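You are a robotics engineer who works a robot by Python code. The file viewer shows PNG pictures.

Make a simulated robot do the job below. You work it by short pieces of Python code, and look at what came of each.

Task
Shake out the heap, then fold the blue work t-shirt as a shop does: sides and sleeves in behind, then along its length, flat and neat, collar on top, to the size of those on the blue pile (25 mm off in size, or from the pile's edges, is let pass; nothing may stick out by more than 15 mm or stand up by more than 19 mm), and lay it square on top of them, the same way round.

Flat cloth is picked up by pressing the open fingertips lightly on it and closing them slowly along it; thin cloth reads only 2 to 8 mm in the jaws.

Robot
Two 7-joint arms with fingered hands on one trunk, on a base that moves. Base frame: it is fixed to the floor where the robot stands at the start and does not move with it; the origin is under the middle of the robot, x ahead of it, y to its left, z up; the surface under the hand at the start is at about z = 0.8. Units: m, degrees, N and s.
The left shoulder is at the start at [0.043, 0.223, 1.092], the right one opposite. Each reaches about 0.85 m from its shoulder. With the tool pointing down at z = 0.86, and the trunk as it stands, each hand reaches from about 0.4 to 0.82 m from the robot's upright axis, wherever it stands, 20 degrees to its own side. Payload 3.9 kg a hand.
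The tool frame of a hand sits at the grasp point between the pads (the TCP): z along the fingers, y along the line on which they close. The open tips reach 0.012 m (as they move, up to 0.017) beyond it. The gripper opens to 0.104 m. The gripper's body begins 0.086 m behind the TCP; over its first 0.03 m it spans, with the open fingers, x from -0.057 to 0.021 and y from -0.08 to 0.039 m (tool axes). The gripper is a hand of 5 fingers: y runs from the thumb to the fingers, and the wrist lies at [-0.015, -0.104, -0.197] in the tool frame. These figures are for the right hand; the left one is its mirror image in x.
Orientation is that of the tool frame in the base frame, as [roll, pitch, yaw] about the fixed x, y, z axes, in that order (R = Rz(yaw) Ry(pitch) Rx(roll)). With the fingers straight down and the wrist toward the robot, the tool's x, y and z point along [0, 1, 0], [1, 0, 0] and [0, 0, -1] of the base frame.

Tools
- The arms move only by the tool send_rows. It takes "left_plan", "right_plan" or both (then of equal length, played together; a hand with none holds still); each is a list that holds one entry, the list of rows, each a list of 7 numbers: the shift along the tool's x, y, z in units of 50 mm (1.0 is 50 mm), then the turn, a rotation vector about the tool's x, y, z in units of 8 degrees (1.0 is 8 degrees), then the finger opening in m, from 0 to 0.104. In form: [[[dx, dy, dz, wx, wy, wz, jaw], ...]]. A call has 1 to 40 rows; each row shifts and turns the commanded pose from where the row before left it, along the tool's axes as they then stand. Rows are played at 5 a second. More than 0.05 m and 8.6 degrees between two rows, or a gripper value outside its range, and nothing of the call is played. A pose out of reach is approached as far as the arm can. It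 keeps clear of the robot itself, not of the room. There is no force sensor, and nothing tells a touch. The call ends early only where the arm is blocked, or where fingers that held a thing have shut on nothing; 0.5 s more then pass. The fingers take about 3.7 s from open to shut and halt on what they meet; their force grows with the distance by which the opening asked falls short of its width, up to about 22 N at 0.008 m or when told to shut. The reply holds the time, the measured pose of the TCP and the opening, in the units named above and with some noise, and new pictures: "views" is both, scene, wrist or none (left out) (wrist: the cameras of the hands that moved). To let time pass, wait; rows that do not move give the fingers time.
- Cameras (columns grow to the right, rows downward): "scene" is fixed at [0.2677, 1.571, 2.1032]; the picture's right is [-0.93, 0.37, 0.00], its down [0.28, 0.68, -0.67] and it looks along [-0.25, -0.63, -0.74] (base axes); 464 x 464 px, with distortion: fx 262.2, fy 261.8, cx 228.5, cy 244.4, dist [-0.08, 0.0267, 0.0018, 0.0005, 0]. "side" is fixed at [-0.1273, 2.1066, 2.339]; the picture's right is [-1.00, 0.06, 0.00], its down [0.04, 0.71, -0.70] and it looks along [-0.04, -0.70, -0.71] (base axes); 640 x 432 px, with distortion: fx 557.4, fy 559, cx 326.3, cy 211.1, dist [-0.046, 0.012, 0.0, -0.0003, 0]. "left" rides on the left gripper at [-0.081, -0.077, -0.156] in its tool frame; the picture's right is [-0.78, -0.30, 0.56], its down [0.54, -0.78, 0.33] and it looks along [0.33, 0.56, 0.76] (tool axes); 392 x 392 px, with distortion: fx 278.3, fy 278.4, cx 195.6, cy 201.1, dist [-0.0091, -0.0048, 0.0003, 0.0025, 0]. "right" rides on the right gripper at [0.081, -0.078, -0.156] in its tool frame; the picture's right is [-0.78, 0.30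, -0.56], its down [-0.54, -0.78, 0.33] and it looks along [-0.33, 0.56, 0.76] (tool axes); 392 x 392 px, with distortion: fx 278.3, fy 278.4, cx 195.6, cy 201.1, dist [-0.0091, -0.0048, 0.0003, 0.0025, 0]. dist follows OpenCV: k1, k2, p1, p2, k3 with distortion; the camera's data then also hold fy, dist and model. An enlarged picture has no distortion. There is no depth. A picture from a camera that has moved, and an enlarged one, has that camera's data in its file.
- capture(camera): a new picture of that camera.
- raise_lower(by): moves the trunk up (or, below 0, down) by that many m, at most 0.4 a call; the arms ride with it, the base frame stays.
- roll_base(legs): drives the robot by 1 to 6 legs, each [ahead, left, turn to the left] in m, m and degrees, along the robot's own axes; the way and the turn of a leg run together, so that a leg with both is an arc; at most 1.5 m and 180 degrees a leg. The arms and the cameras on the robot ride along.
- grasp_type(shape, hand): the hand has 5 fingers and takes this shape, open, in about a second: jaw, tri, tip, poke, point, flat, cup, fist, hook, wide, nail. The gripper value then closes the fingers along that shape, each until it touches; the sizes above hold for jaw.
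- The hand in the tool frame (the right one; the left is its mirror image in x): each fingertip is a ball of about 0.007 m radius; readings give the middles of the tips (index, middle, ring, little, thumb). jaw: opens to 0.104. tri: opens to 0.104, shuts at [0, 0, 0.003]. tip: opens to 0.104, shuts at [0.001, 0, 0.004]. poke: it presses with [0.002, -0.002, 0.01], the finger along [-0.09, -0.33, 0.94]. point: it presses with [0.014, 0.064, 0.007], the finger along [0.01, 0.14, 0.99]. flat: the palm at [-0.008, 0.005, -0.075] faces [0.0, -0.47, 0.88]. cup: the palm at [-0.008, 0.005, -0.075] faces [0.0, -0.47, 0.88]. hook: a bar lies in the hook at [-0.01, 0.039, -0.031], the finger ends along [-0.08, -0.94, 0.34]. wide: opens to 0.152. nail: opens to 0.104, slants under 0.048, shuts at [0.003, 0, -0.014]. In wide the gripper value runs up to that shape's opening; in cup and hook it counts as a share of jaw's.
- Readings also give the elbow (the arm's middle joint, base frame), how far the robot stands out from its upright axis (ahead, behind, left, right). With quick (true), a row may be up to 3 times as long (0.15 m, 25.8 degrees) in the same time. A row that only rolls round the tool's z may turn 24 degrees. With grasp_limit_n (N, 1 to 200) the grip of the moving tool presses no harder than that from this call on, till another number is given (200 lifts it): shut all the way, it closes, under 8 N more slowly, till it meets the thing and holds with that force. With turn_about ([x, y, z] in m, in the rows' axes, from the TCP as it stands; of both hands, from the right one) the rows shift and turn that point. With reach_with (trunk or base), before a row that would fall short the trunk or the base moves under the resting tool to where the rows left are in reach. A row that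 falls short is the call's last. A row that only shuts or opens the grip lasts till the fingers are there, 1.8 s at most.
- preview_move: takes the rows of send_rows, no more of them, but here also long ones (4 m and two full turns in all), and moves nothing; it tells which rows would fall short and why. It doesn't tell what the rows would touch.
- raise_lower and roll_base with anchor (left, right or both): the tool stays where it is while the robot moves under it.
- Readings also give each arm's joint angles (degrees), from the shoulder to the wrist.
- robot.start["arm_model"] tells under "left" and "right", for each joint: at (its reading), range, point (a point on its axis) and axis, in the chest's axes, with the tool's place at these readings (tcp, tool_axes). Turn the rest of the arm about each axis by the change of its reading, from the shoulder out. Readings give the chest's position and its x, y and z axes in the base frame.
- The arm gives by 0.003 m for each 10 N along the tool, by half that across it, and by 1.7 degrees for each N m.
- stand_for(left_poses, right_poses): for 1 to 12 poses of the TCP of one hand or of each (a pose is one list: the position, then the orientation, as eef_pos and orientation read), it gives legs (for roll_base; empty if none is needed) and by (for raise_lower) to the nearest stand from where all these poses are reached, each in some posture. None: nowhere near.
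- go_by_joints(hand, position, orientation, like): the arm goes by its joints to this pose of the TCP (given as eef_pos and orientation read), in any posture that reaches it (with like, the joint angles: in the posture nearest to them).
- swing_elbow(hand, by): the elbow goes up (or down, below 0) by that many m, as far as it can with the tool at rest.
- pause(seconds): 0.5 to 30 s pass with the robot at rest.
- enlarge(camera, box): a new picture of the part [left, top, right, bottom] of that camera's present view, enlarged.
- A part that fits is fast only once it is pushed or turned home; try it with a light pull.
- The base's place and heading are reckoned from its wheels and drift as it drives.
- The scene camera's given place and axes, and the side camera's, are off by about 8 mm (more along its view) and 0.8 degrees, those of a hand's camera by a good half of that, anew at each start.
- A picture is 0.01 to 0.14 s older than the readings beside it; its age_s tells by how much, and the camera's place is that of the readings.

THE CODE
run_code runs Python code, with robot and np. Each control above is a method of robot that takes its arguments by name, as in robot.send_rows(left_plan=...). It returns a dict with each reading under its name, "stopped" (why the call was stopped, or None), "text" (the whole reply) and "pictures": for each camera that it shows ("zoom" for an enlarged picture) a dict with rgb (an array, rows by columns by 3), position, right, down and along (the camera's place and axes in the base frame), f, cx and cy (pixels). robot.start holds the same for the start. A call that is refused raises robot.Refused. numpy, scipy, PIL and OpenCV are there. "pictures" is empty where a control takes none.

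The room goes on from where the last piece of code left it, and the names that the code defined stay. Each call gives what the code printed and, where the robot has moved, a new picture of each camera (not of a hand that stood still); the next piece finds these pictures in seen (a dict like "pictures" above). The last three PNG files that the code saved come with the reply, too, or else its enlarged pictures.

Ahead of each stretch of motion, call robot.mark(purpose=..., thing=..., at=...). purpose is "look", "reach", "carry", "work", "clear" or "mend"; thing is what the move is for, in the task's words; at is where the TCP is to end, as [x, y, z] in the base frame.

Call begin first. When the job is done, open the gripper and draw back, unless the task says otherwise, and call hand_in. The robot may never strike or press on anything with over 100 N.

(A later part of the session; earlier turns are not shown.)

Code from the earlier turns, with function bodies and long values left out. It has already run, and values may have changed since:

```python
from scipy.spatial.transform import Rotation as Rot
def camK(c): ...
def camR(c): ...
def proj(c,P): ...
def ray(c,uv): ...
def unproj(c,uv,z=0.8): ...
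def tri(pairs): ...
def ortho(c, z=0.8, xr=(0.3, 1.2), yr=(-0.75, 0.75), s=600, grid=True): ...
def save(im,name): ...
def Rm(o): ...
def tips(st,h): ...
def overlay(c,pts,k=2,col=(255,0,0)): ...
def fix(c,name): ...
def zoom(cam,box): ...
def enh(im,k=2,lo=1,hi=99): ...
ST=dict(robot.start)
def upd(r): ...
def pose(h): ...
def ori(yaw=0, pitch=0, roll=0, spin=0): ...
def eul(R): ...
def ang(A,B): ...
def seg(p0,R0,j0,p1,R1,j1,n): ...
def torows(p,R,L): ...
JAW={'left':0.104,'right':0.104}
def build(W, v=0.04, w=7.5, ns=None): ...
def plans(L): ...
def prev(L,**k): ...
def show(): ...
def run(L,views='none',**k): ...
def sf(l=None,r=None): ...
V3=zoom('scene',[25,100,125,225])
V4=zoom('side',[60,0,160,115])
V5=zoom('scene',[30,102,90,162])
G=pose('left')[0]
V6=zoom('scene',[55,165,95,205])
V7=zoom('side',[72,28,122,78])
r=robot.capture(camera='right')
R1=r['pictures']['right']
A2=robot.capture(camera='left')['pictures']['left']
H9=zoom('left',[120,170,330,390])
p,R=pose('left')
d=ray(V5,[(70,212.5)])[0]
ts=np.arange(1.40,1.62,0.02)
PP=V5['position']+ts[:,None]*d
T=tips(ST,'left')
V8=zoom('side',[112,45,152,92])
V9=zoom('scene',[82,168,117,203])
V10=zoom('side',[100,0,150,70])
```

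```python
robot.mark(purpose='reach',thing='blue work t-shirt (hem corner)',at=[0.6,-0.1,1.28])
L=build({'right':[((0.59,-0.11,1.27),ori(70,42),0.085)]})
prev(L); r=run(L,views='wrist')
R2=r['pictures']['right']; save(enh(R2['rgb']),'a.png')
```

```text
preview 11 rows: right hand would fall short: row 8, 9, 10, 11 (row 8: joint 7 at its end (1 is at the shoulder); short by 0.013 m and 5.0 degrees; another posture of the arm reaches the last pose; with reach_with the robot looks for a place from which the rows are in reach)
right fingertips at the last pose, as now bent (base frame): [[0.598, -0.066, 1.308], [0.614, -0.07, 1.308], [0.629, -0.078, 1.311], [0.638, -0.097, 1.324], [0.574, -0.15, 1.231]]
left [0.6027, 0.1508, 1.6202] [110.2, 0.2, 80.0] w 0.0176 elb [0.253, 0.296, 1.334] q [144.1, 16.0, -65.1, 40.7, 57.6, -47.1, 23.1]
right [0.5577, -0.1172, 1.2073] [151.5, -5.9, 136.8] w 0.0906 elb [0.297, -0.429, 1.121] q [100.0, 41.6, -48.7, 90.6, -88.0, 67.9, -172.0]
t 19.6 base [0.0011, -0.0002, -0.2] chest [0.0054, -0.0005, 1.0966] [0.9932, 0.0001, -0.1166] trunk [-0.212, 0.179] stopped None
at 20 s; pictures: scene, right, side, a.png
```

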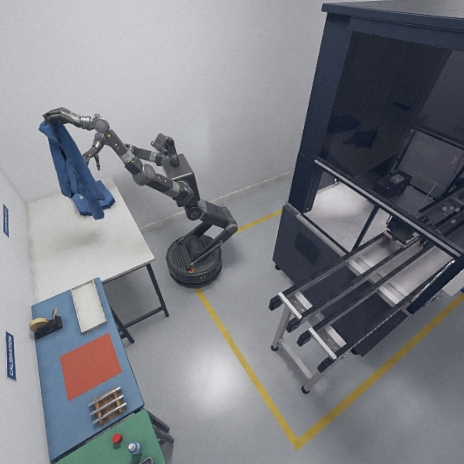

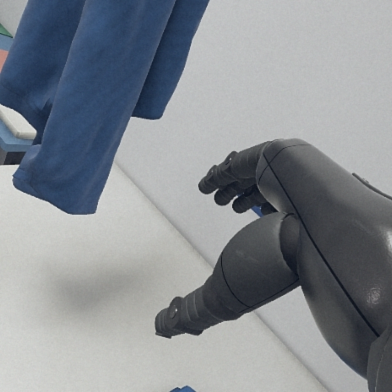

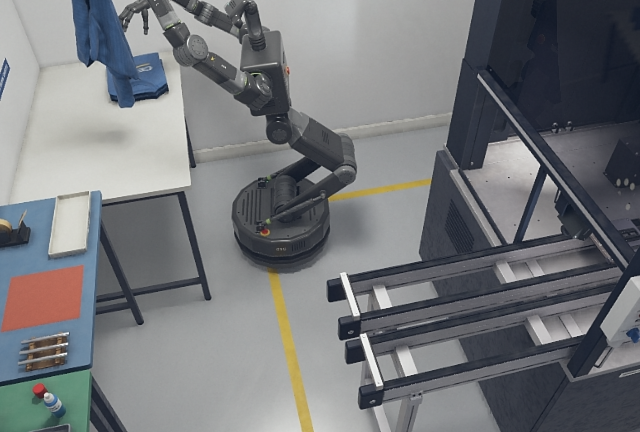

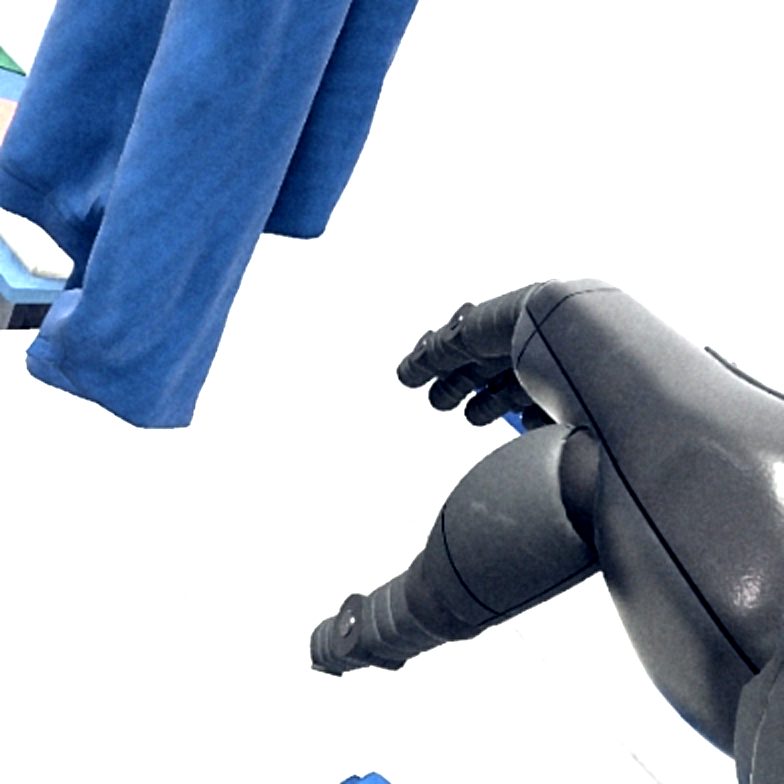

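```python
AM=robot.start['arm_model']
def chest():
    return np.array(ST['chest position']),np.array(ST['chest axes']).T
def fk(h,q,ch=None,full=False):
    m=AM[h]; R=np.eye(3); t=np.zeros(3); pts=[]; axs=[]
    for i in range(7):
        a=np.array(m['axis'][i]);a=a/np.linalg.norm(a); p=np.array(m['point'][i])
        pts.append(R@p+t); axs.append(R@a)
        Q=Rot.from_rotvec(a*np.radians(q[i]-m['at'][i])).as_matrix()
        t=R@(p-Q@p)+t; R=R@Q
    c,C=ch or chest()
    P=C@(R@np.array(m['tcp'])+t)+c; O=C@R@np.array(m['tool_axes']).T
    if full: return P,O,np.array(pts)@C.T+c,np.array(axs)@C.T
    return P,O
for h in('left','right'):
    P,O,pts,_=fk(h,ST[h+'_joint angles'],full=True); print(P.round(4),pose(h)[0],ang(O,pose(h)[1]),pts[3].round(3))
print(ST['chest axes'])
H10=zoom('right',[0,0,220,220]); H11=zoom('right',[0,60,90,200])
save(enh(H10['rgb']),'a.png'); save(enh(H11['rgb']),'b.png')
```

```text
[0.6008 0.1491 1.6212] [0.6027 0.1508 1.6202] 0.08577300711336262 [0.254 0.294 1.334]
[ 0.5561 -0.1176  1.2081] [ 0.5577 -0.1172  1.2073] 0.07998367765851634 [ 0.298 -0.431  1.12 ]
[[0.9932, 0.0001, -0.1166], [0.0, 1.0, 0.0005], [0.1166, -0.0005, 0.9932]]
at 20 s; pictures: a.png, b.png
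```

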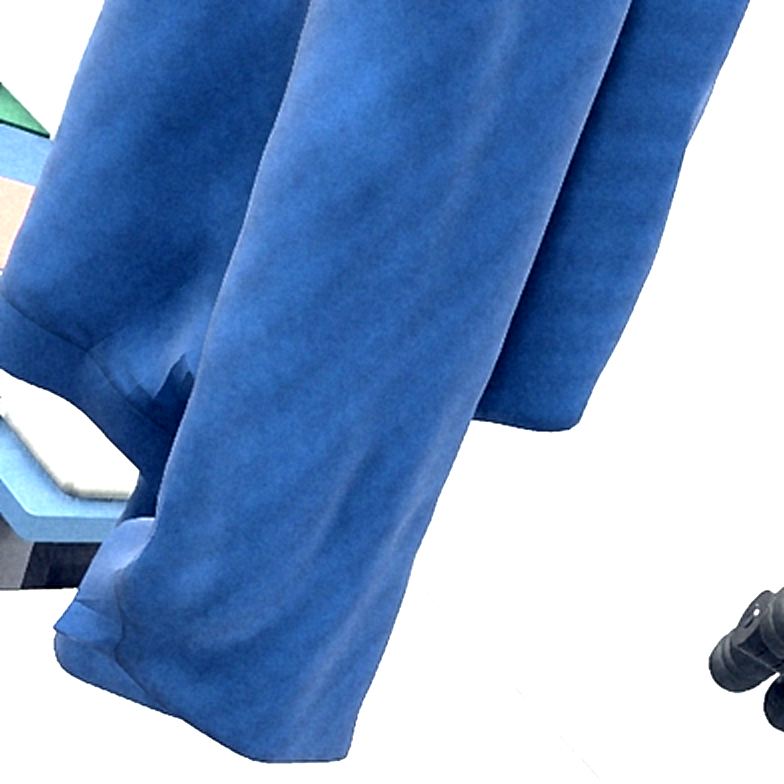

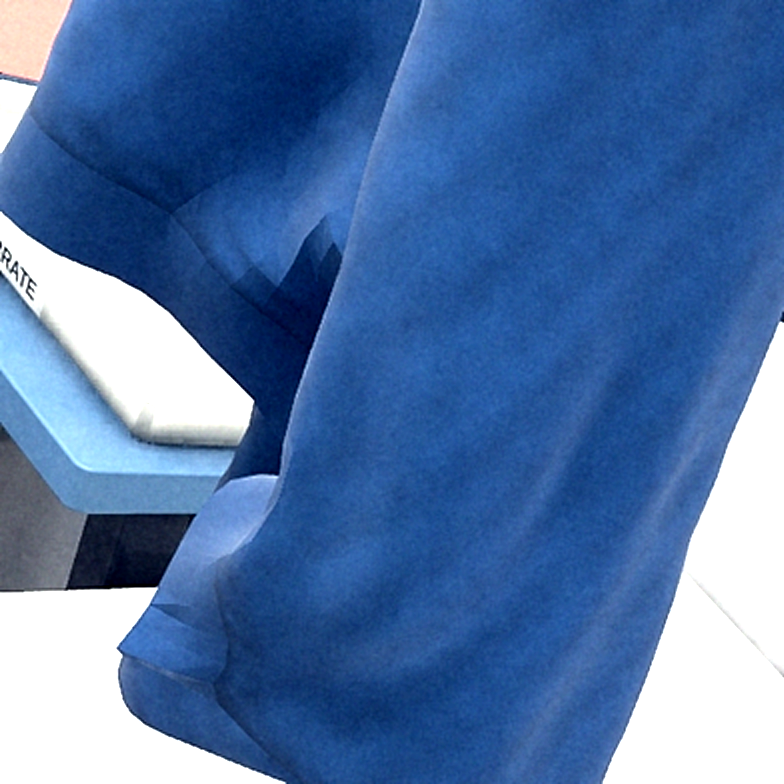

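```python
def ik(h,p,R,q0,ch=None,qn=None,it=150):
    rg=np.array(AM[h]['range']); q=np.array(q0,float); qn=np.array(q0,float) if qn is None else np.array(qn,float)
    for _ in range(it):
        P,O,pts,axs=fk(h,q,ch,True)
        e=np.r_[np.array(p)-P,0.3*Rot.from_matrix(R@O.T).as_rotvec()]
        J=np.vstack([np.cross(axs,P-pts).T,0.3*axs.T])
        Jp=J.T@np.linalg.inv(J@J.T+1e-4*np.eye(6))
        dq=Jp@e+(np.eye(7)-Jp@J)@(np.radians(qn-q)*0.05*(_<it-20))
        dq=np.degrees(dq); dq*=min(1,10/max(np.abs(dq).max(),1e-9))
        q=np.clip(q+dq,rg[:,0]+1,rg[:,1]-1)
    P,O,pts,_=fk(h,q,ch,True)
    return q,np.linalg.norm(P-p),ang(O,R),pts[3]
QN=[100,40,-75,95,70,-75,50]
def tik(h,p,R,q0=QN,ch=None):
    q,a,b,el=ik(h,np.array(p,float),R,q0,ch); print(h,np.round(p,2),q.round(0),'err',round(a,3),round(b,1),'elb',el.round(2)); return q
tik('left',(0.56,0.06,1.33),ori(-80,70))
for yaw,pit,rol in[(55,10,35),(55,25,35),(40,20,35),(55,0,0)]:
    q=tik('right',(0.66,-0.06,1.40),ori(yaw,pit,rol)); tik('right',(0.61,0.02,1.32),ori(yaw,pit,rol))
    tik('right',(0.61,0.02,1.32),ori(yaw,pit,rol),ST['right_joint angles'])
q=tik('right',(0.66,-0.08,1.40),ori(55,20,35))
q0=np.array(ST['right_joint angles'])
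for t in np.linspace(0,1,11): print(fk('right',q0+(q-q0)*t)[0].round(3))
```

```text
left [0.56 0.06 1.33] [ 87.  17. -15.  71. 112. -63. -35.] err 0.0 0.0 elb [0.36 0.31 1.06]
right [ 0.66 -0.06  1.4 ] [132.   3. -50.   3. 108. -98. -12.] err 0.114 7.2 elb [ 0.3  -0.23  1.29]
right [0.61 0.02 1.32] [128.  -4. -49.   3. 106. -94. -11.] err 0.046 2.9 elb [ 0.32 -0.19  1.27]
right [0.61 0.02 1.32] [ 124.   -1.  -45.   13.  -77.   93. -168.] err 0.043 18.9 elb [ 0.33 -0.21  1.26]
right [ 0.66 -0.06  1.4 ] [131.   4. -47.   3. 108. -87. -13.] err 0.071 3.9 elb [ 0.31 -0.23  1.29]
right [0.61 0.02 1.32] [126.  -2. -42.   7. 103. -83. -10.] err 0.001 0.1 elb [ 0.32 -0.2   1.26]
right [0.61 0.02 1.32] [ 124.   -1.  -37.   11.  -82.   83. -171.] err 0.011 17.3 elb [ 0.33 -0.21  1.26]
right [ 0.66 -0.06  1.4 ] [129.   8. -49.  17.  99. -80.   4.] err 0.045 5.4 elb [ 0.31 -0.25  1.28]
right [0.61 0.02 1.32] [120.   8. -50.  37.  97. -76.  16.] err 0.0 0.0 elb [ 0.34 -0.25  1.23]
right [0.61 0.02 1.32] [ 119.    7.  -50.   37.  -84.   76. -164.] err 0.0 0.0 elb [ 0.34 -0.25  1.23]
right [ 0.66 -0.06  1.4 ] [138.  -4. -62.   3.  93. -97. -34.] err 0.107 7.3 elb [ 0.28 -0.19  1.32]
right [0.61 0.02 1.32] [135. -11. -61.   3.  92. -94. -28.] err 0.045 3.1 elb [ 0.29 -0.14  1.3 ]
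right [0.61 0.02 1.32] [ 132.   -7.  -58.   13.  -90.   94. -169.] err 0.042 35.0 elb [ 0.3  -0.17  1.29]
right [ 0.66 -0.08  1.4 ] [131.   5. -48.   3. 108. -92. -13.] err 0.087 5.0 elb [ 0.31 -0.24  1.29]
[ 0.556 -0.118  1.208]
[ 0.54  -0.067  1.319]
[ 0.54  -0.077  1.446]
[ 0.569 -0.141  1.55 ]
[ 0.628 -0.23   1.595]
[ 0.698 -0.303  1.573]
[ 0.754 -0.327  1.5  ]
[ 0.774 -0.294  1.412]
[ 0.747 -0.219  1.348]
[ 0.68  -0.136  1.328]
[ 0.589 -0.075  1.35 ]
at 20 s; pictures: none, as the robot has not moved
```

```python
qr=ST['right_joint angles']; ql=ST['left_joint angles']
for z in(1.3,1.2):
  for yaw in(-80,-95,-110): print(yaw,end=' '); tik('left',(0.56,0.04,z),ori(yaw,70))
  for yaw,pit,rol in[(40,10,45),(30,10,60),(20,10,60),(30,0,80),(10,0,80)]:
    print(yaw,pit,rol,end=' '); tik('right',(0.60,-0.01,z-0.01),ori(yaw,pit,rol))
for yaw in (0,30,60,90,-45,-90):
    print(yaw,end=' '); tik('right',(0.55,-0.1,0.82),ori(yaw))
```

```text
-80 left [0.56 0.04 1.3 ] [ 82.  16. -15.  75. 111. -61. -36.] err 0.0 0.0 elb [0.35 0.31 1.03]
-95 left [0.56 0.04 1.3 ] [ 89.  10. -12.  54. 121. -78. -47.] err 0.0 0.0 elb [0.37 0.27 1.07]
-110 left [0.56 0.04 1.3 ] [ 109.    3.  -15.    8.  129. -103.  -64.] err 0.0 0.0 elb [0.36 0.23 1.18]
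40 10 45 right [ 0.6  -0.01  1.29] [118.   7. -46.  27. 103. -87.  12.] err 0.0 0.0 elb [ 0.34 -0.25  1.22]
30 10 60 right [ 0.6  -0.01  1.29] [107.  17. -45.  51. 104. -73.  37.] err 0.0 0.0 elb [ 0.35 -0.31  1.17]
20 10 60 right [ 0.6  -0.01  1.29] [107.  23. -50.  65.  97. -66.  53.] err 0.0 0.0 elb [ 0.34 -0.34  1.16]
30 0 80 right [ 0.6  -0.01  1.29] [102.  13. -36.  41. 115. -77.  35.] err 0.0 0.0 elb [ 0.36 -0.28  1.14]
10 0 80 right [ 0.6  -0.01  1.29] [ 97.  26. -45.  72. 101. -55.  64.] err 0.0 0.0 elb [ 0.35 -0.35  1.11]
-80 left [0.56 0.04 1.2 ] [ 67.  15. -12.  83. 111. -61. -43.] err 0.0 0.0 elb [0.33 0.31 0.95]
-95 left [0.56 0.04 1.2 ] [ 75.  11. -11.  64. 121. -78. -52.] err 0.0 0.0 elb [0.35 0.28 0.99]
-110 left [0.56 0.04 1.2 ] [ 87.   6. -13.  36. 128. -97. -60.] err 0.0 0.0 elb [0.37 0.25 1.06]
40 10 45 right [ 0.6  -0.01  1.19] [101.  18. -48.  54. 103. -77.  19.] err 0.0 0.0 elb [ 0.36 -0.31  1.13]
30 10 60 right [ 0.6  -0.01  1.19] [ 94.  24. -47.  68. 103. -65.  38.] err 0.0 0.0 elb [ 0.35 -0.34  1.09]
20 10 60 right [ 0.6  -0.01  1.19] [ 94.  29. -52.  79.  95. -57.  54.] err 0.0 0.0 elb [ 0.34 -0.37  1.09]
30 0 80 right [ 0.6  -0.01  1.19] [ 87.  18. -37.  55. 116. -71.  32.] err 0.0 0.0 elb [ 0.36 -0.31  1.06]
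10 0 80 right [ 0.6  -0.01  1.19] [ 84.  30. -46.  82. 100. -47.  60.] err 0.0 0.0 elb [ 0.33 -0.38  1.04]
0 right [ 0.55 -0.1   0.82] [ 83.  34. -87. 103.  43. -77.  74.] err 0.0 0.0 elb [ 0.32 -0.39  1.03]
30 right [ 0.55 -0.1   0.82] [ 83.  40. -86. 101.  58. -57.  38.] err 0.0 0.0 elb [ 0.3  -0.42  1.03]
60 right [ 0.55 -0.1   0.82] [ 78.  39. -77.  90.  84. -55. -13.] err 0.0 0.0 elb [ 0.3  -0.41  1.01]
90 right [ 0.55 -0.1   0.82] [ 74.  30. -64.  74.  97. -74. -54.] err 0.0 0.0 elb [ 0.32 -0.37  0.99]
-45 right [ 0.55 -0.1   0.82] [  85.   20.  -88.   92.   45. -104.  113.] err 0.0 0.0 elb [ 0.35 -0.32  1.03]
-90 right [ 0.55 -0.1   0.82] [  91.    7.  -96.   67.   69. -114.  148.] err 0.0 0.1 elb [ 0.37 -0.25  1.06]
at 20 s; pictures: none, as the robot has not moved
```

```python
def go(W,v=0.04,w=7.5,ns=None,views='wrist',force=False,**k):
    L=build(W,v,w,ns); return play(L,views,force,**k)
def play(L,views='wrist',force=False,**k):
    n=len(next(iter(L.values()))); LL=L
    if n>40:
        idx=np.unique(np.linspace(0,n-1,40).round().astype(int)); LL={h:[L[h][i] for i in idx] for h in L}
    t=robot.preview_move(**plans(LL))['text']
    if 'fall short' in t and not force:
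        print('NOT RUN:',t[:700]); return None
    return run(L,views=views,**k)
JAW['right']=0.09
robot.mark(purpose='reach',thing='blue work t-shirt (hem corner, hand-over)',at=[0.6,0.03,1.32])
r=go({'left':[((0.57,0.11,1.46),ori(-65,70),0),((0.56,0.09,1.33),ori(-85,70),0)],
      'right':[((0.585,-0.115,1.29),ori(30,18,42),0.085),((0.60,-0.085,1.36),ori(20,10,60),0.075)]},v=0.03,w=6)
if r:
    robot.pause(seconds=0.5)
    V1=zoom('scene',[45,135,115,205]); V2=zoom('side',[70,0,170,70]); R3=robot.capture(camera='right')['pictures']['right']
    save(enh(V1['rgb']),'a.png'); save(enh(V2['rgb']),'b.png'); save(enh(R3['rgb']),'c.png')
```

```text
left [0.56, 0.0908, 1.3299] [109.9, 0.0, 4.9] w 0.0176 elb [0.345, 0.353, 1.084] q [91.6, 24.8, -26.2, 63.4, 132.5, -64.2, -44.0]
right [0.6003, -0.0848, 1.3599] [170.2, -59.9, 109.8] w 0.0776 elb [0.326, -0.337, 1.213] q [117.2, 22.9, -47.1, 47.3, -77.6, 77.2, -137.1]
t 24.0 base [0.0011, -0.0002, -0.2] chest [0.0068, 0.0, 1.096] [0.993, 0.0, -0.1185] trunk [-0.212, 0.179] stopped None
at 25 s; pictures: scene, right, left, side, a.png, b.png, c.png
```

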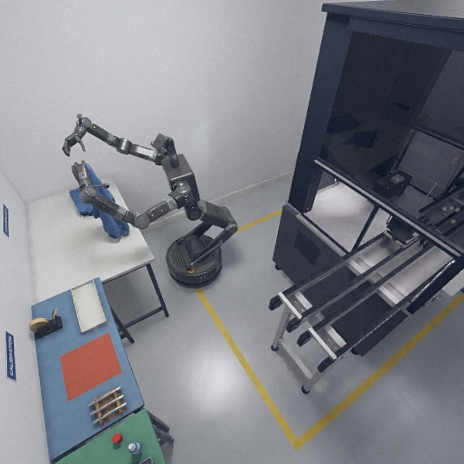

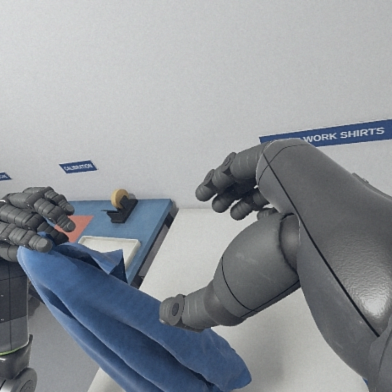

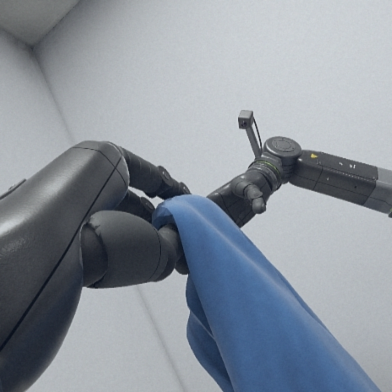

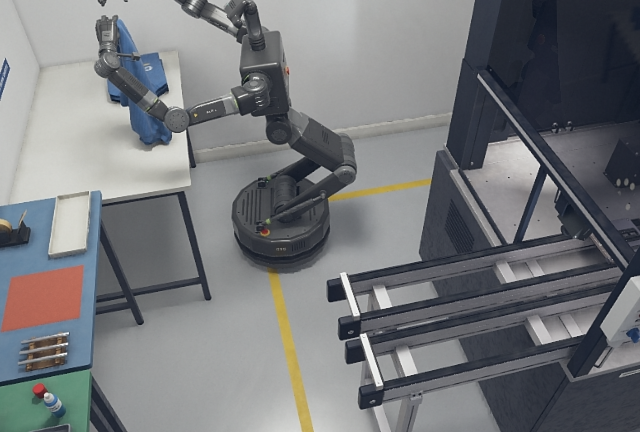

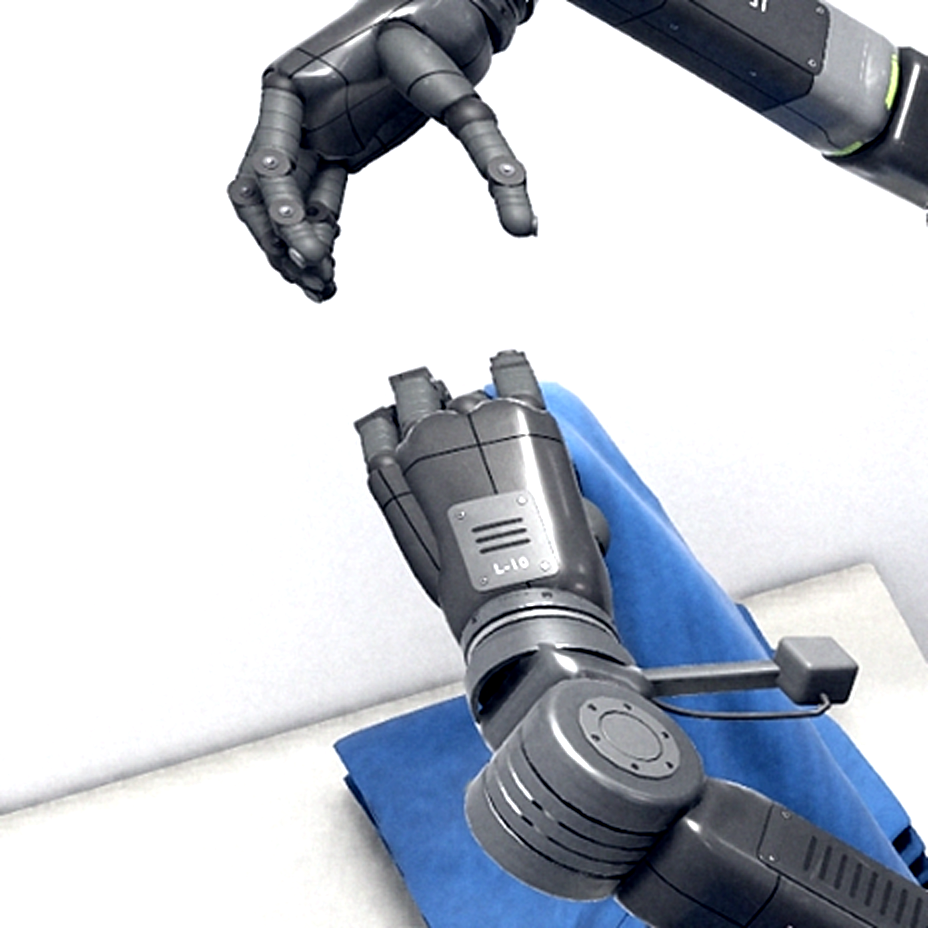

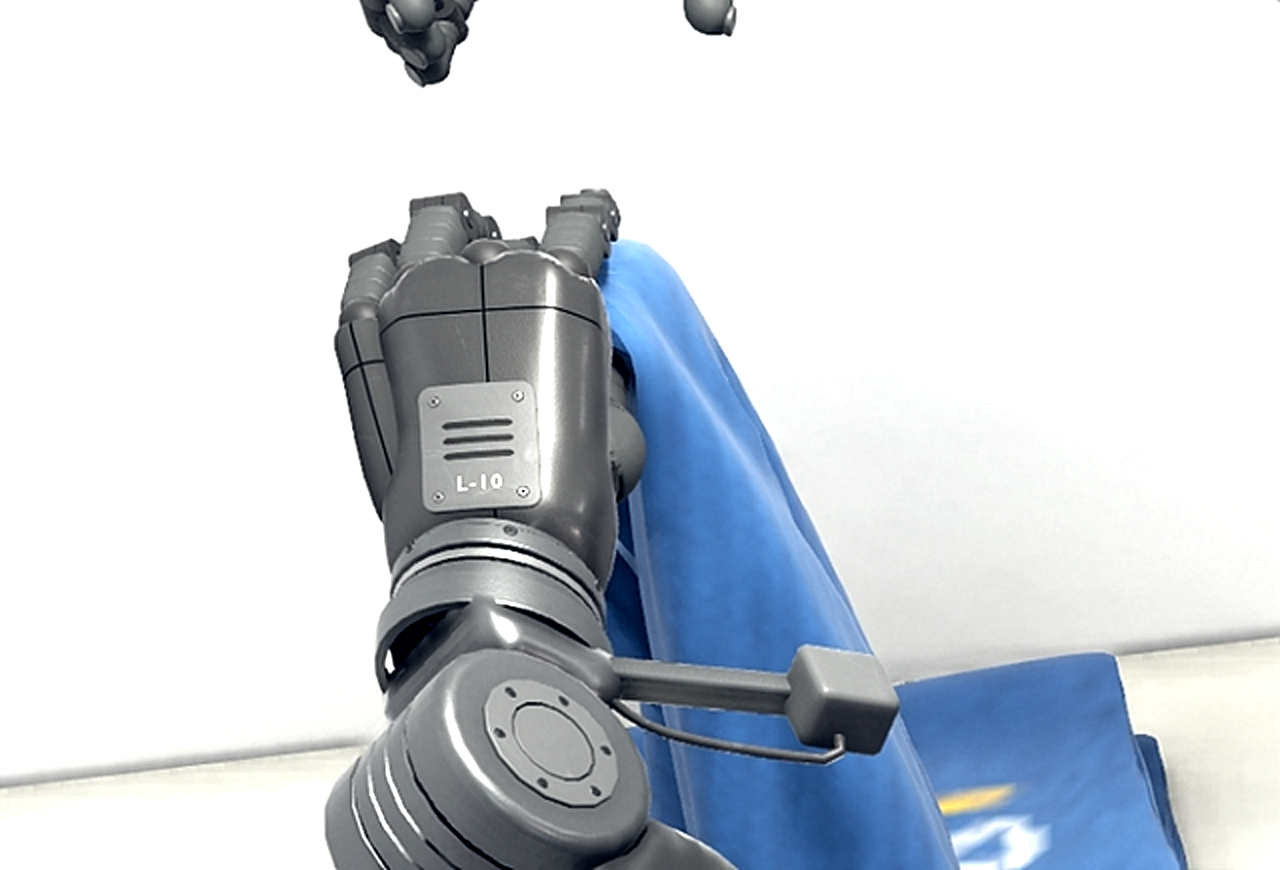

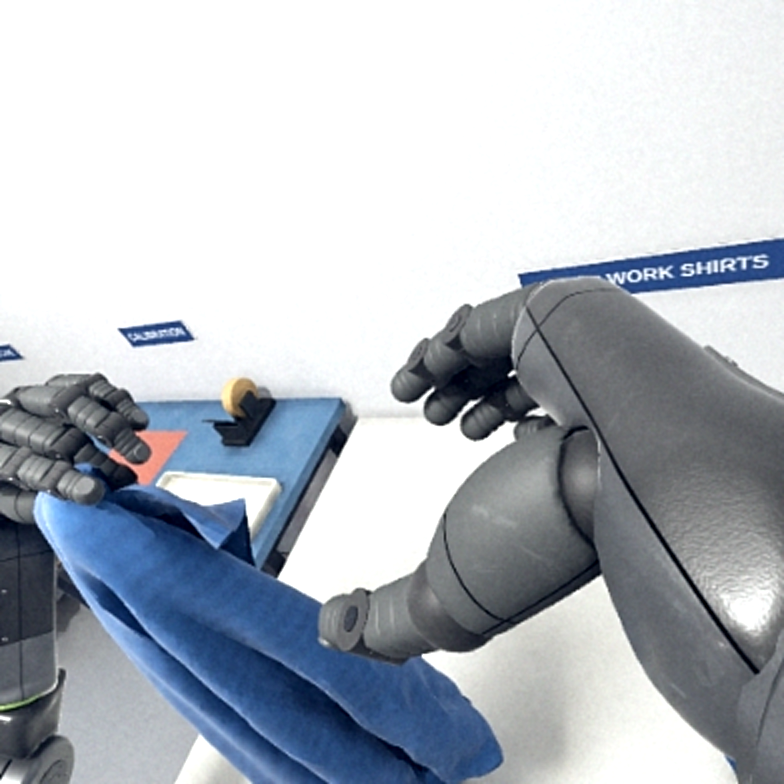

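```python
H12=zoom('right',[20,200,150,310]); A3=robot.capture(camera='left')['pictures']['left']; H13=zoom('left',[150,240,260,392])
p,R=pose('left')
d=ray(R3,[(122.5,249.5)])[0]; ts=np.arange(0.24,0.42,0.02); PP=R3['position']+ts[:,None]*d
print(np.c_[ts,PP,(PP-p)@R].round(3))
save(enh(H12['rgb']),'a.png'); save(overlay(A3,PP,2),'b.png'); save(enh(H13['rgb']),'c.png')
```

```text
[[ 2.400e-01  5.870e-01 -1.400e-02  1.354e+00  1.800e-02  5.900e-02
   9.200e-02]
 [ 2.600e-01  5.920e-01  1.000e-03  1.341e+00  2.400e-02  4.200e-02
   8.300e-02]
 [ 2.800e-01  5.970e-01  1.600e-02  1.329e+00  3.000e-02  2.600e-02
   7.300e-02]
 [ 3.000e-01  6.010e-01  3.100e-02  1.317e+00  3.600e-02  9.000e-03
   6.300e-02]
 [ 3.200e-01  6.060e-01  4.600e-02  1.305e+00  4.200e-02 -7.000e-03
   5.400e-02]
 [ 3.400e-01  6.110e-01  6.200e-02  1.292e+00  4.800e-02 -2.400e-02
   4.400e-02]
 [ 3.600e-01  6.150e-01  7.700e-02  1.280e+00  5.400e-02 -4.000e-02
   3.500e-02]
 [ 3.800e-01  6.200e-01  9.200e-02  1.268e+00  6.000e-02 -5.700e-02
   2.500e-02]
 [ 4.000e-01  6.250e-01  1.070e-01  1.256e+00  6.600e-02 -7.300e-02
   1.500e-02]]
at 25 s; pictures: a.png, b.png, c.png
```

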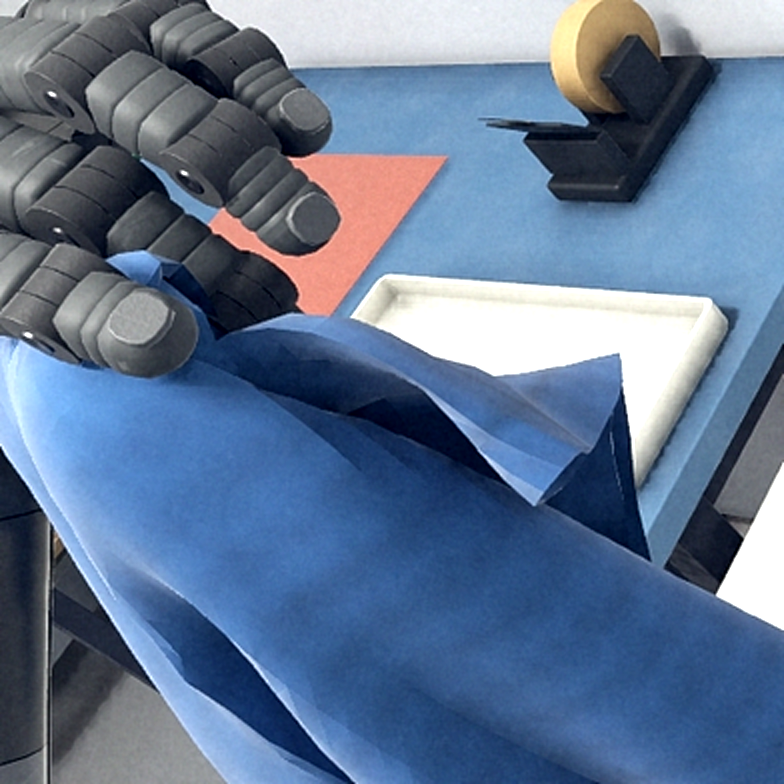

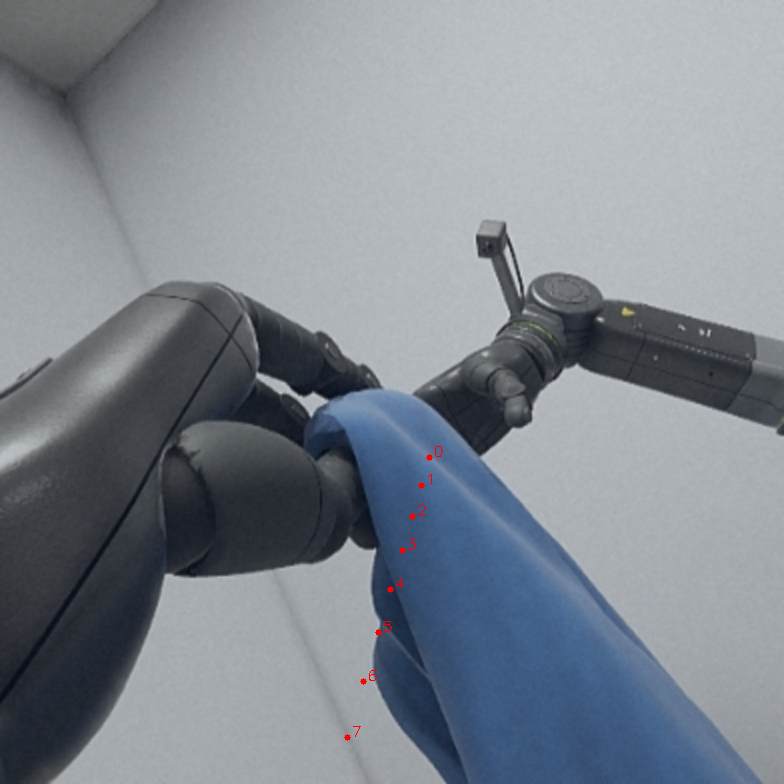

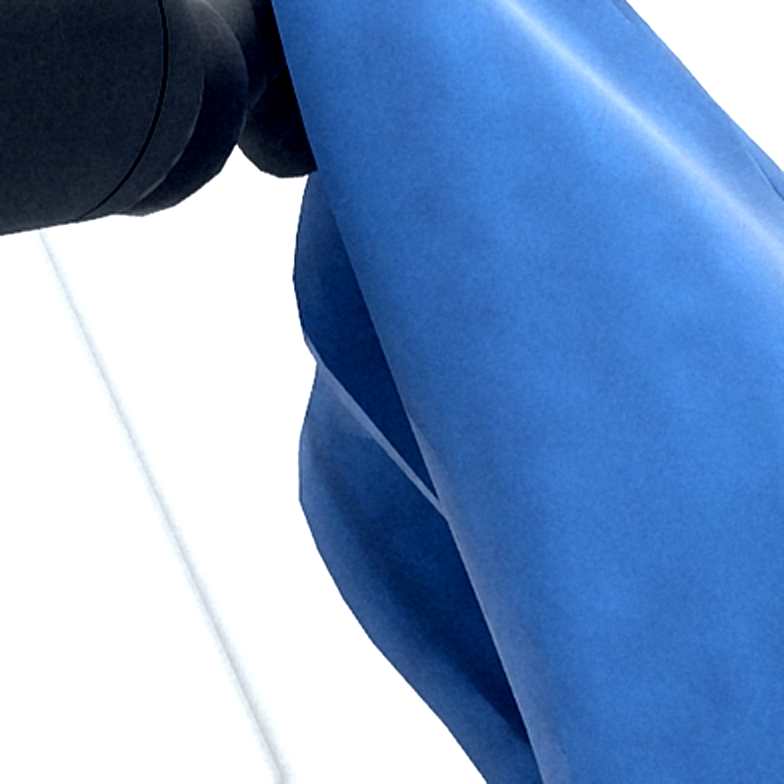

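```python
pl=np.array([0.555,0.085,1.325]); Rl=ori(-98,70)
tg=pl+Rl@np.array([0.036,-0.010,0.041]); Rr=ori(32,0,68); print(tg,Rr.round(2))
r=go({'left':[(pl,Rl,0)],'right':[(tg-Rr[:,2]*0.045,Rr,0.045)]},v=0.025,w=4,ns=[6])
if r:
    R4=robot.capture(camera='right')['pictures']['right']; A4=robot.capture(camera='left')['pictures']['left']
    H14=zoom('right',[110,170,270,330]); H15=zoom('left',[130,190,300,360])
    PP=[tg,pl+Rl@np.array([0.044,-0.012,0.05])]
    save(overlay(H14,PP),'a.png'); save(overlay(H15,PP),'b.png')
    V1=zoom('scene',[60,145,105,190]); save(overlay(V1,PP),'c.png')
```

```text
[0.58576367 0.04522423 1.30158025] [[-0.2   0.85 -0.49]
 [ 0.32  0.53  0.79]
 [ 0.93  0.   -0.37]]
NOT RUN: right hand would fall short: row 6 (row 6: joint 4 at its end (1 is at the shoulder); short by 0.017 m and 4.0 degrees; the last pose is in reach with the trunk moved by 0.1 m; with reach_with the robot looks for a place from which the rows are in reach)
left fingertips at the last pose, as now bent (base frame): [[0.546, 0.067, 1.358], [0.566, 0.085, 1.318], [0.58, 0.074, 1.345], [0.597, 0.082, 1.351], [0.549, 0.087, 1.344]]
right fingertips at the last pose, as now bent (base frame): [[0.643, 0.039, 1.323], [0.646, 0.033, 1.307], [0.652, 0.026, 1.293], [0.662, 0.01, 1.284], [0.567, -0.012, 1.317]]
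at 25 s; pictures: scene, side
```

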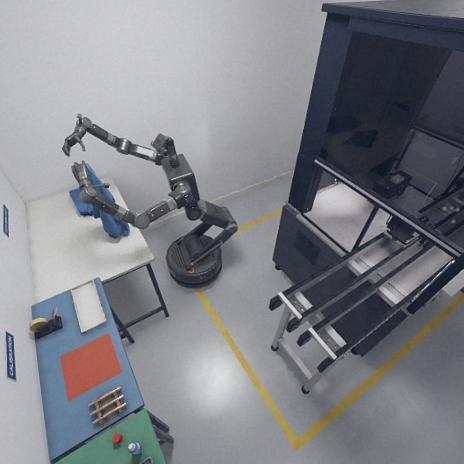

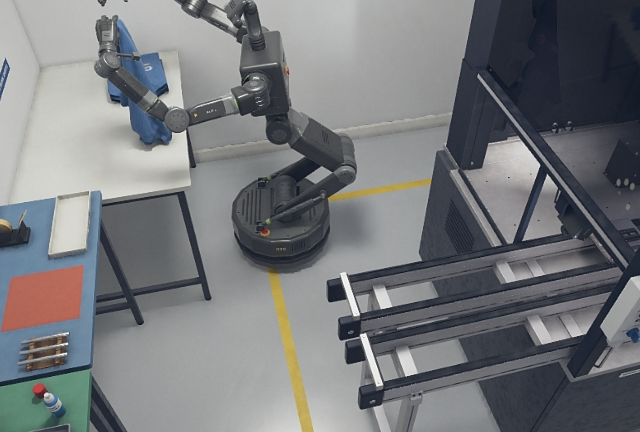

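```python
pl=np.array([0.525,0.075,1.30]); Rl=ori(-98,70)
tg=pl+Rl@np.array([0.036,-0.010,0.041]); Rr=ori(30,0,68); print(tg)
r=go({'left':[(pl,Rl,0)],'right':[(tg-Rr[:,2]*0.045,Rr,0.045)]},v=0.025,w=4,ns=[6])
if r:
    R4=robot.capture(camera='right')['pictures']['right']; A4=robot.capture(camera='left')['pictures']['left']
    H14=zoom('right',[110,170,270,330]); H15=zoom('left',[130,190,300,360])
    PP=[tg,pl+Rl@np.array([0.044,-0.012,0.05])]
    save(overlay(H14,PP),'a.png'); save(overlay(H15,PP),'b.png')
    V1=zoom('scene',[65,145,115,195]); save(overlay(V1,PP),'c.png')
```

```text
[0.55576367 0.03522423 1.27658025]
left [0.5244, 0.076, 1.2993] [110.1, -0.2, -8.0] w 0.0176 elb [0.35, 0.335, 1.063] q [87.9, 21.4, -23.9, 63.3, 138.2, -73.5, -46.0]
right [0.5769, -0.0011, 1.2937] [179.7, -68.3, 120.3] w 0.0435 elb [0.356, -0.294, 1.162] q [106.7, 14.9, -42.5, 46.4, -67.1, 79.2, -143.7]
t 27.0 base [0.0011, -0.0002, -0.2] chest [0.0069, 0.0004, 1.0959] [0.9929, 0.0, -0.1186] trunk [-0.212, 0.179] stopped None
at 27 s; pictures: scene, right, left, side, a.png, b.png, c.png
```

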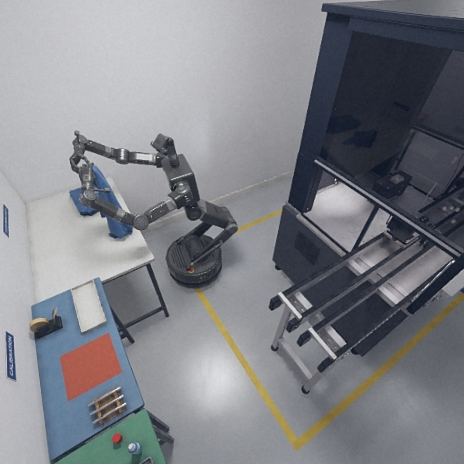

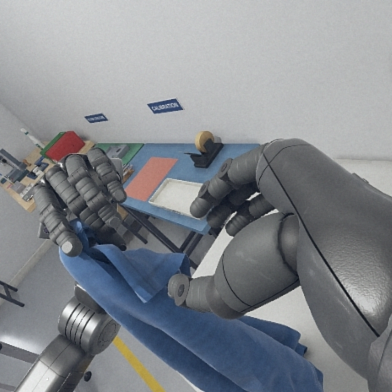

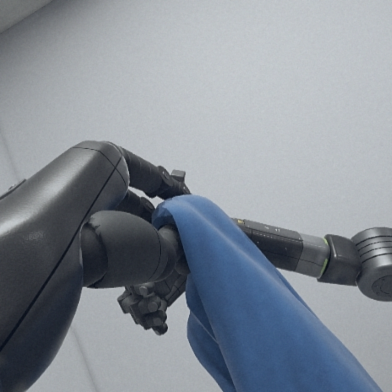

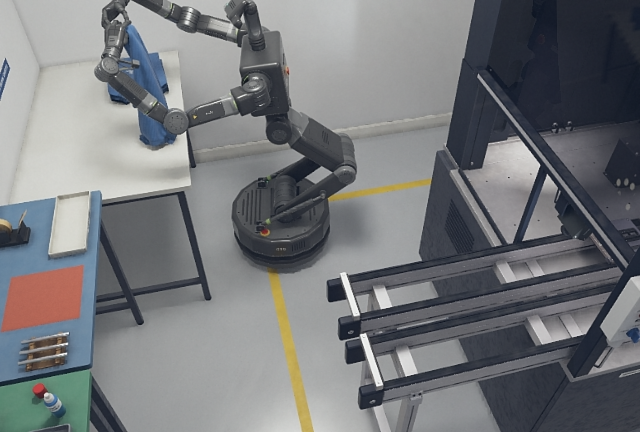

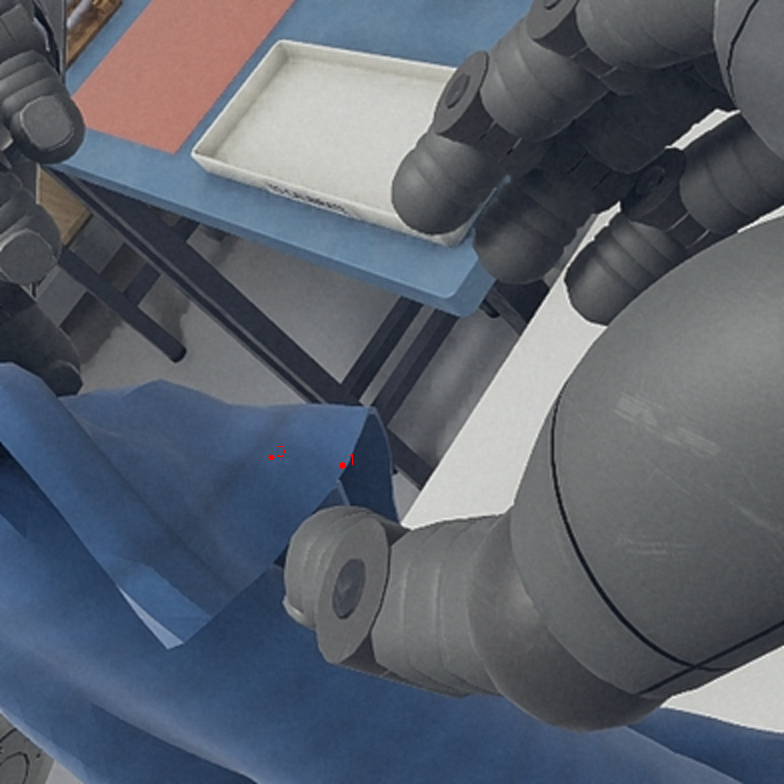

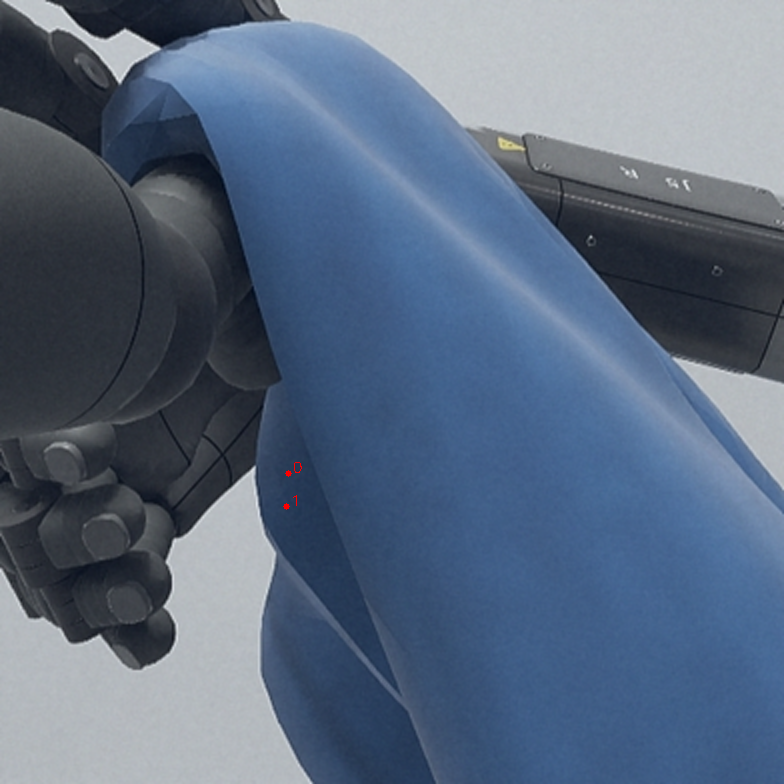

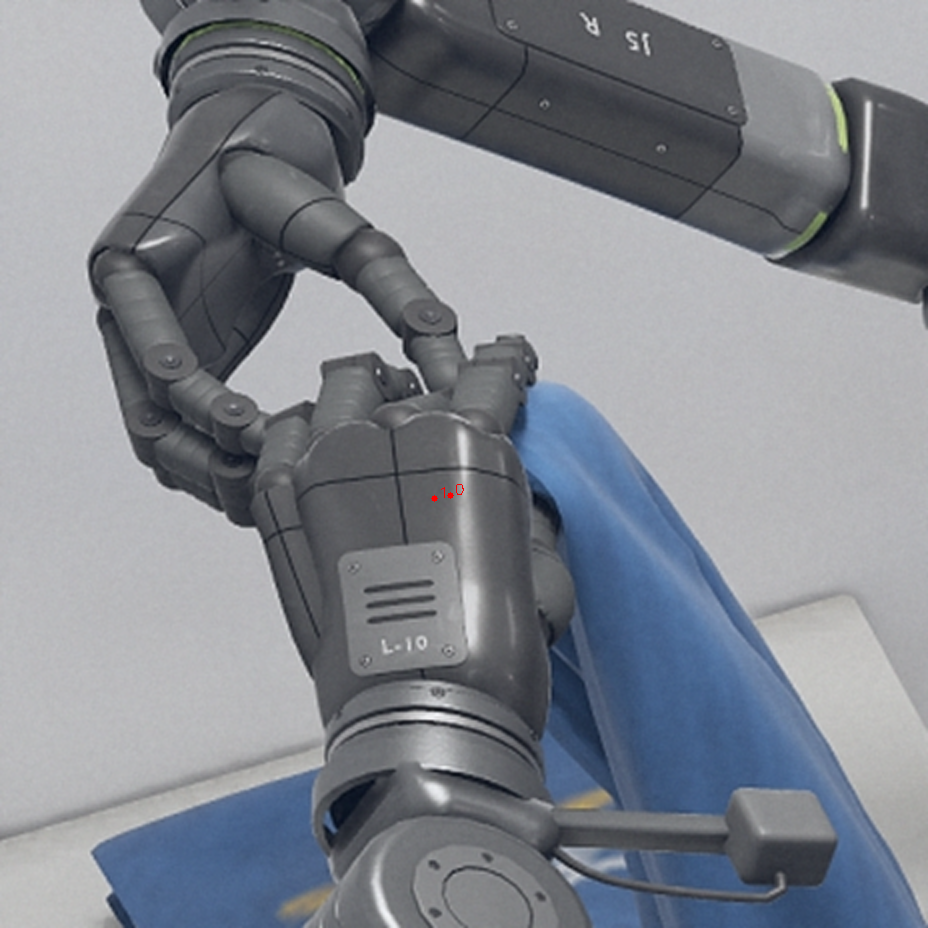

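```python
def inframe(c,p,R,p2,R2):
    Q=R2@R.T; d=dict(c)
    for k in('right','down','along'): d[k]=Q@np.array(c[k])
    d['position']=Q@(np.array(c['position'])-p)+p2; return d
pl0=np.array([0.56,0.0908,1.3299]); Rl0=Rm([109.9,0,4.9]); pl1,Rl1=pose('left')
H12b=inframe(H12,pl0,Rl0,pl1,Rl1); V5b=inframe(V5,np.array([0.6027,0.1513,1.6201]),Rm([110.4,0.2,80.1]),pl1,Rl1)
pr,Rr1=pose('right'); out={}
for k,a,b in[('A',(540,503),(172,648)),('B',(620,355),(372,408)),('root',(215,335),(15,368))]:
    P,e=tri([(H12b,np.array(a)/2),(H14,np.array(b)/2)]); out[k]=P; print(k,P.round(3),e,'left tool',((P-pl1)@Rl1).round(3),'right tool',((P-pr)@Rr1).round(3))
PP=list(out.values())
H16=zoom('right',[55,215,215,335])
save(overlay(V5b,PP),'a.png'); save(overlay(H15,PP),'b.png'); save(enh(H16['rgb']),'c.png')
```

```text
A [0.526 0.017 1.28 ] [array([-3.8, -1.6]), array([3.4, 3. ])] left tool [0.01  0.001 0.061] right tool [ 0.002 -0.034  0.043]
B [0.573 0.047 1.254] [array([-2.8, -1.2]), array([2.5, 2. ])] left tool [ 0.052 -0.035  0.036] right tool [-0.021  0.021  0.055]
root [0.537 0.078 1.304] [array([13.7,  7.5]), array([-12. ,  -9.9])] left tool [ 0.012  0.004 -0.005] right tool [0.043 0.005 0.078]
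at 27 s; pictures: a.png, b.png, c.png
```

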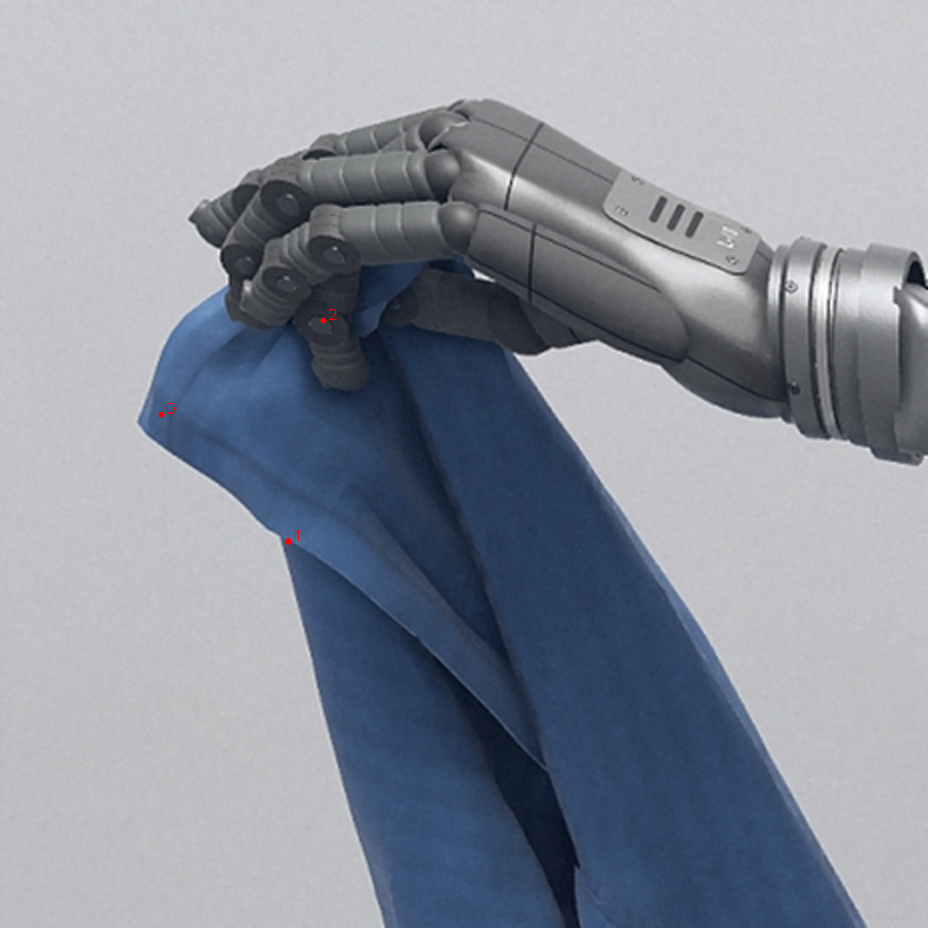

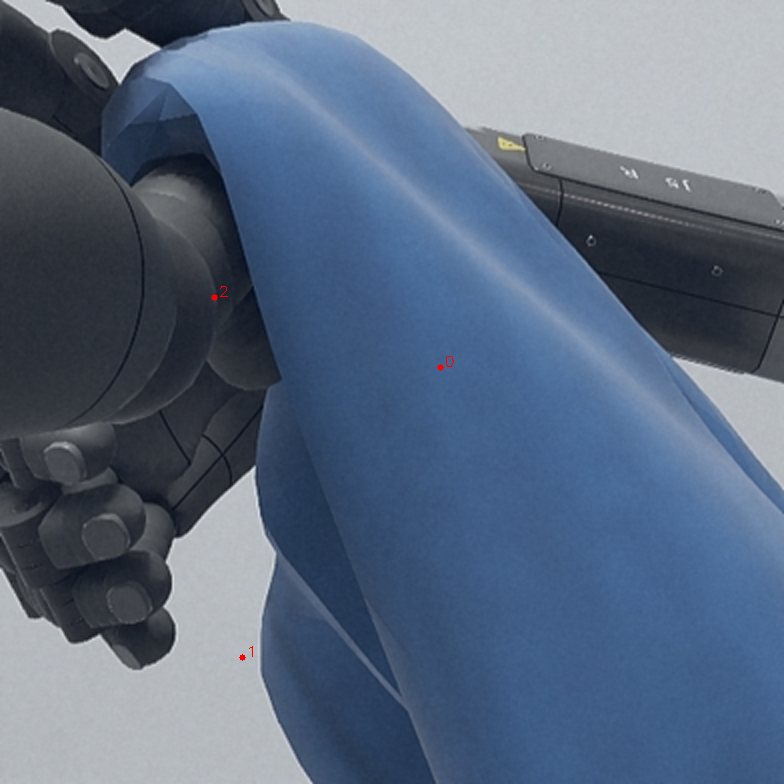

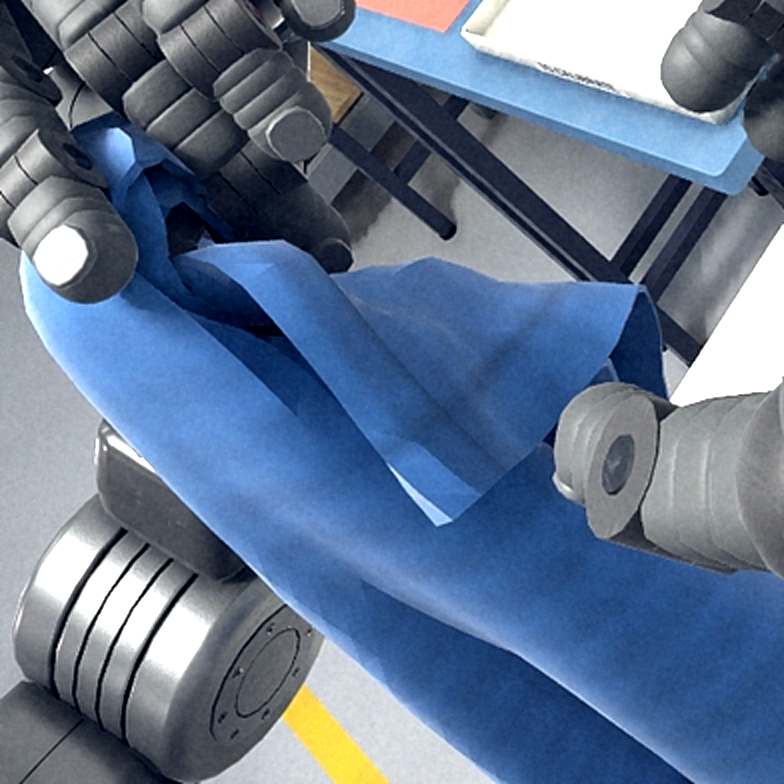

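```python
def frame(z,y):
    z=np.array(z,float);z/=np.linalg.norm(z); y=np.array(y,float); y-=z*(y@z); y/=np.linalg.norm(y); return np.c_[np.cross(y,z),y,z]
Pg=pl1+Rl1@np.array([0.016,-0.005,0.044])
Rr=frame(Rl1@np.array([0.08,-0.12,-0.98]),Rl1@np.array([0.70,0.71,0.0])); print(Pg,Rr.round(2))
tik('right',Pg,Rr,ST['right_joint angles'])
r=go({'right':[(Pg-Rr[:,2]*0.045,Rr,0.035)]},v=0.02,w=7)
if r:
    H14=zoom('right',[100,170,260,330]); save(overlay(H14,[Pg,out['A'],out['B']]),'a.png')
    V1=zoom('scene',[65,145,115,195]); save(overlay(V1,[Pg]),'c.png')
```

```text
[0.53480118 0.03454717 1.27953947] [[-0.71  0.67  0.21]
 [-0.01 -0.31  0.95]
 [ 0.7   0.68  0.23]]
right [0.53 0.03 1.28] [  54.  -11.  -10.  107. -134.   34. -143.] err 0.0 0.0 elb [ 0.29 -0.16  0.89]
left [0.5242, 0.0763, 1.2995] [110.1, -0.2, -8.0] w 0.0176 elb [0.351, 0.335, 1.064] q [88.0, 21.3, -23.9, 63.1, 138.2, -73.6, -46.1]
right [0.5252, -0.0083, 1.2691] [72.1, -44.2, -180.0] w 0.0365 elb [0.301, -0.307, 0.907] q [57.7, 16.4, -24.9, 111.9, -148.0, 19.4, -103.2]
t 29.8 base [0.0011, -0.0002, -0.2] chest [0.0063, 0.0006, 1.0959] [0.993, -0.0001, -0.118] trunk [-0.212, 0.179] stopped None
at 30 s; pictures: scene, right, side, a.png, c.png
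```

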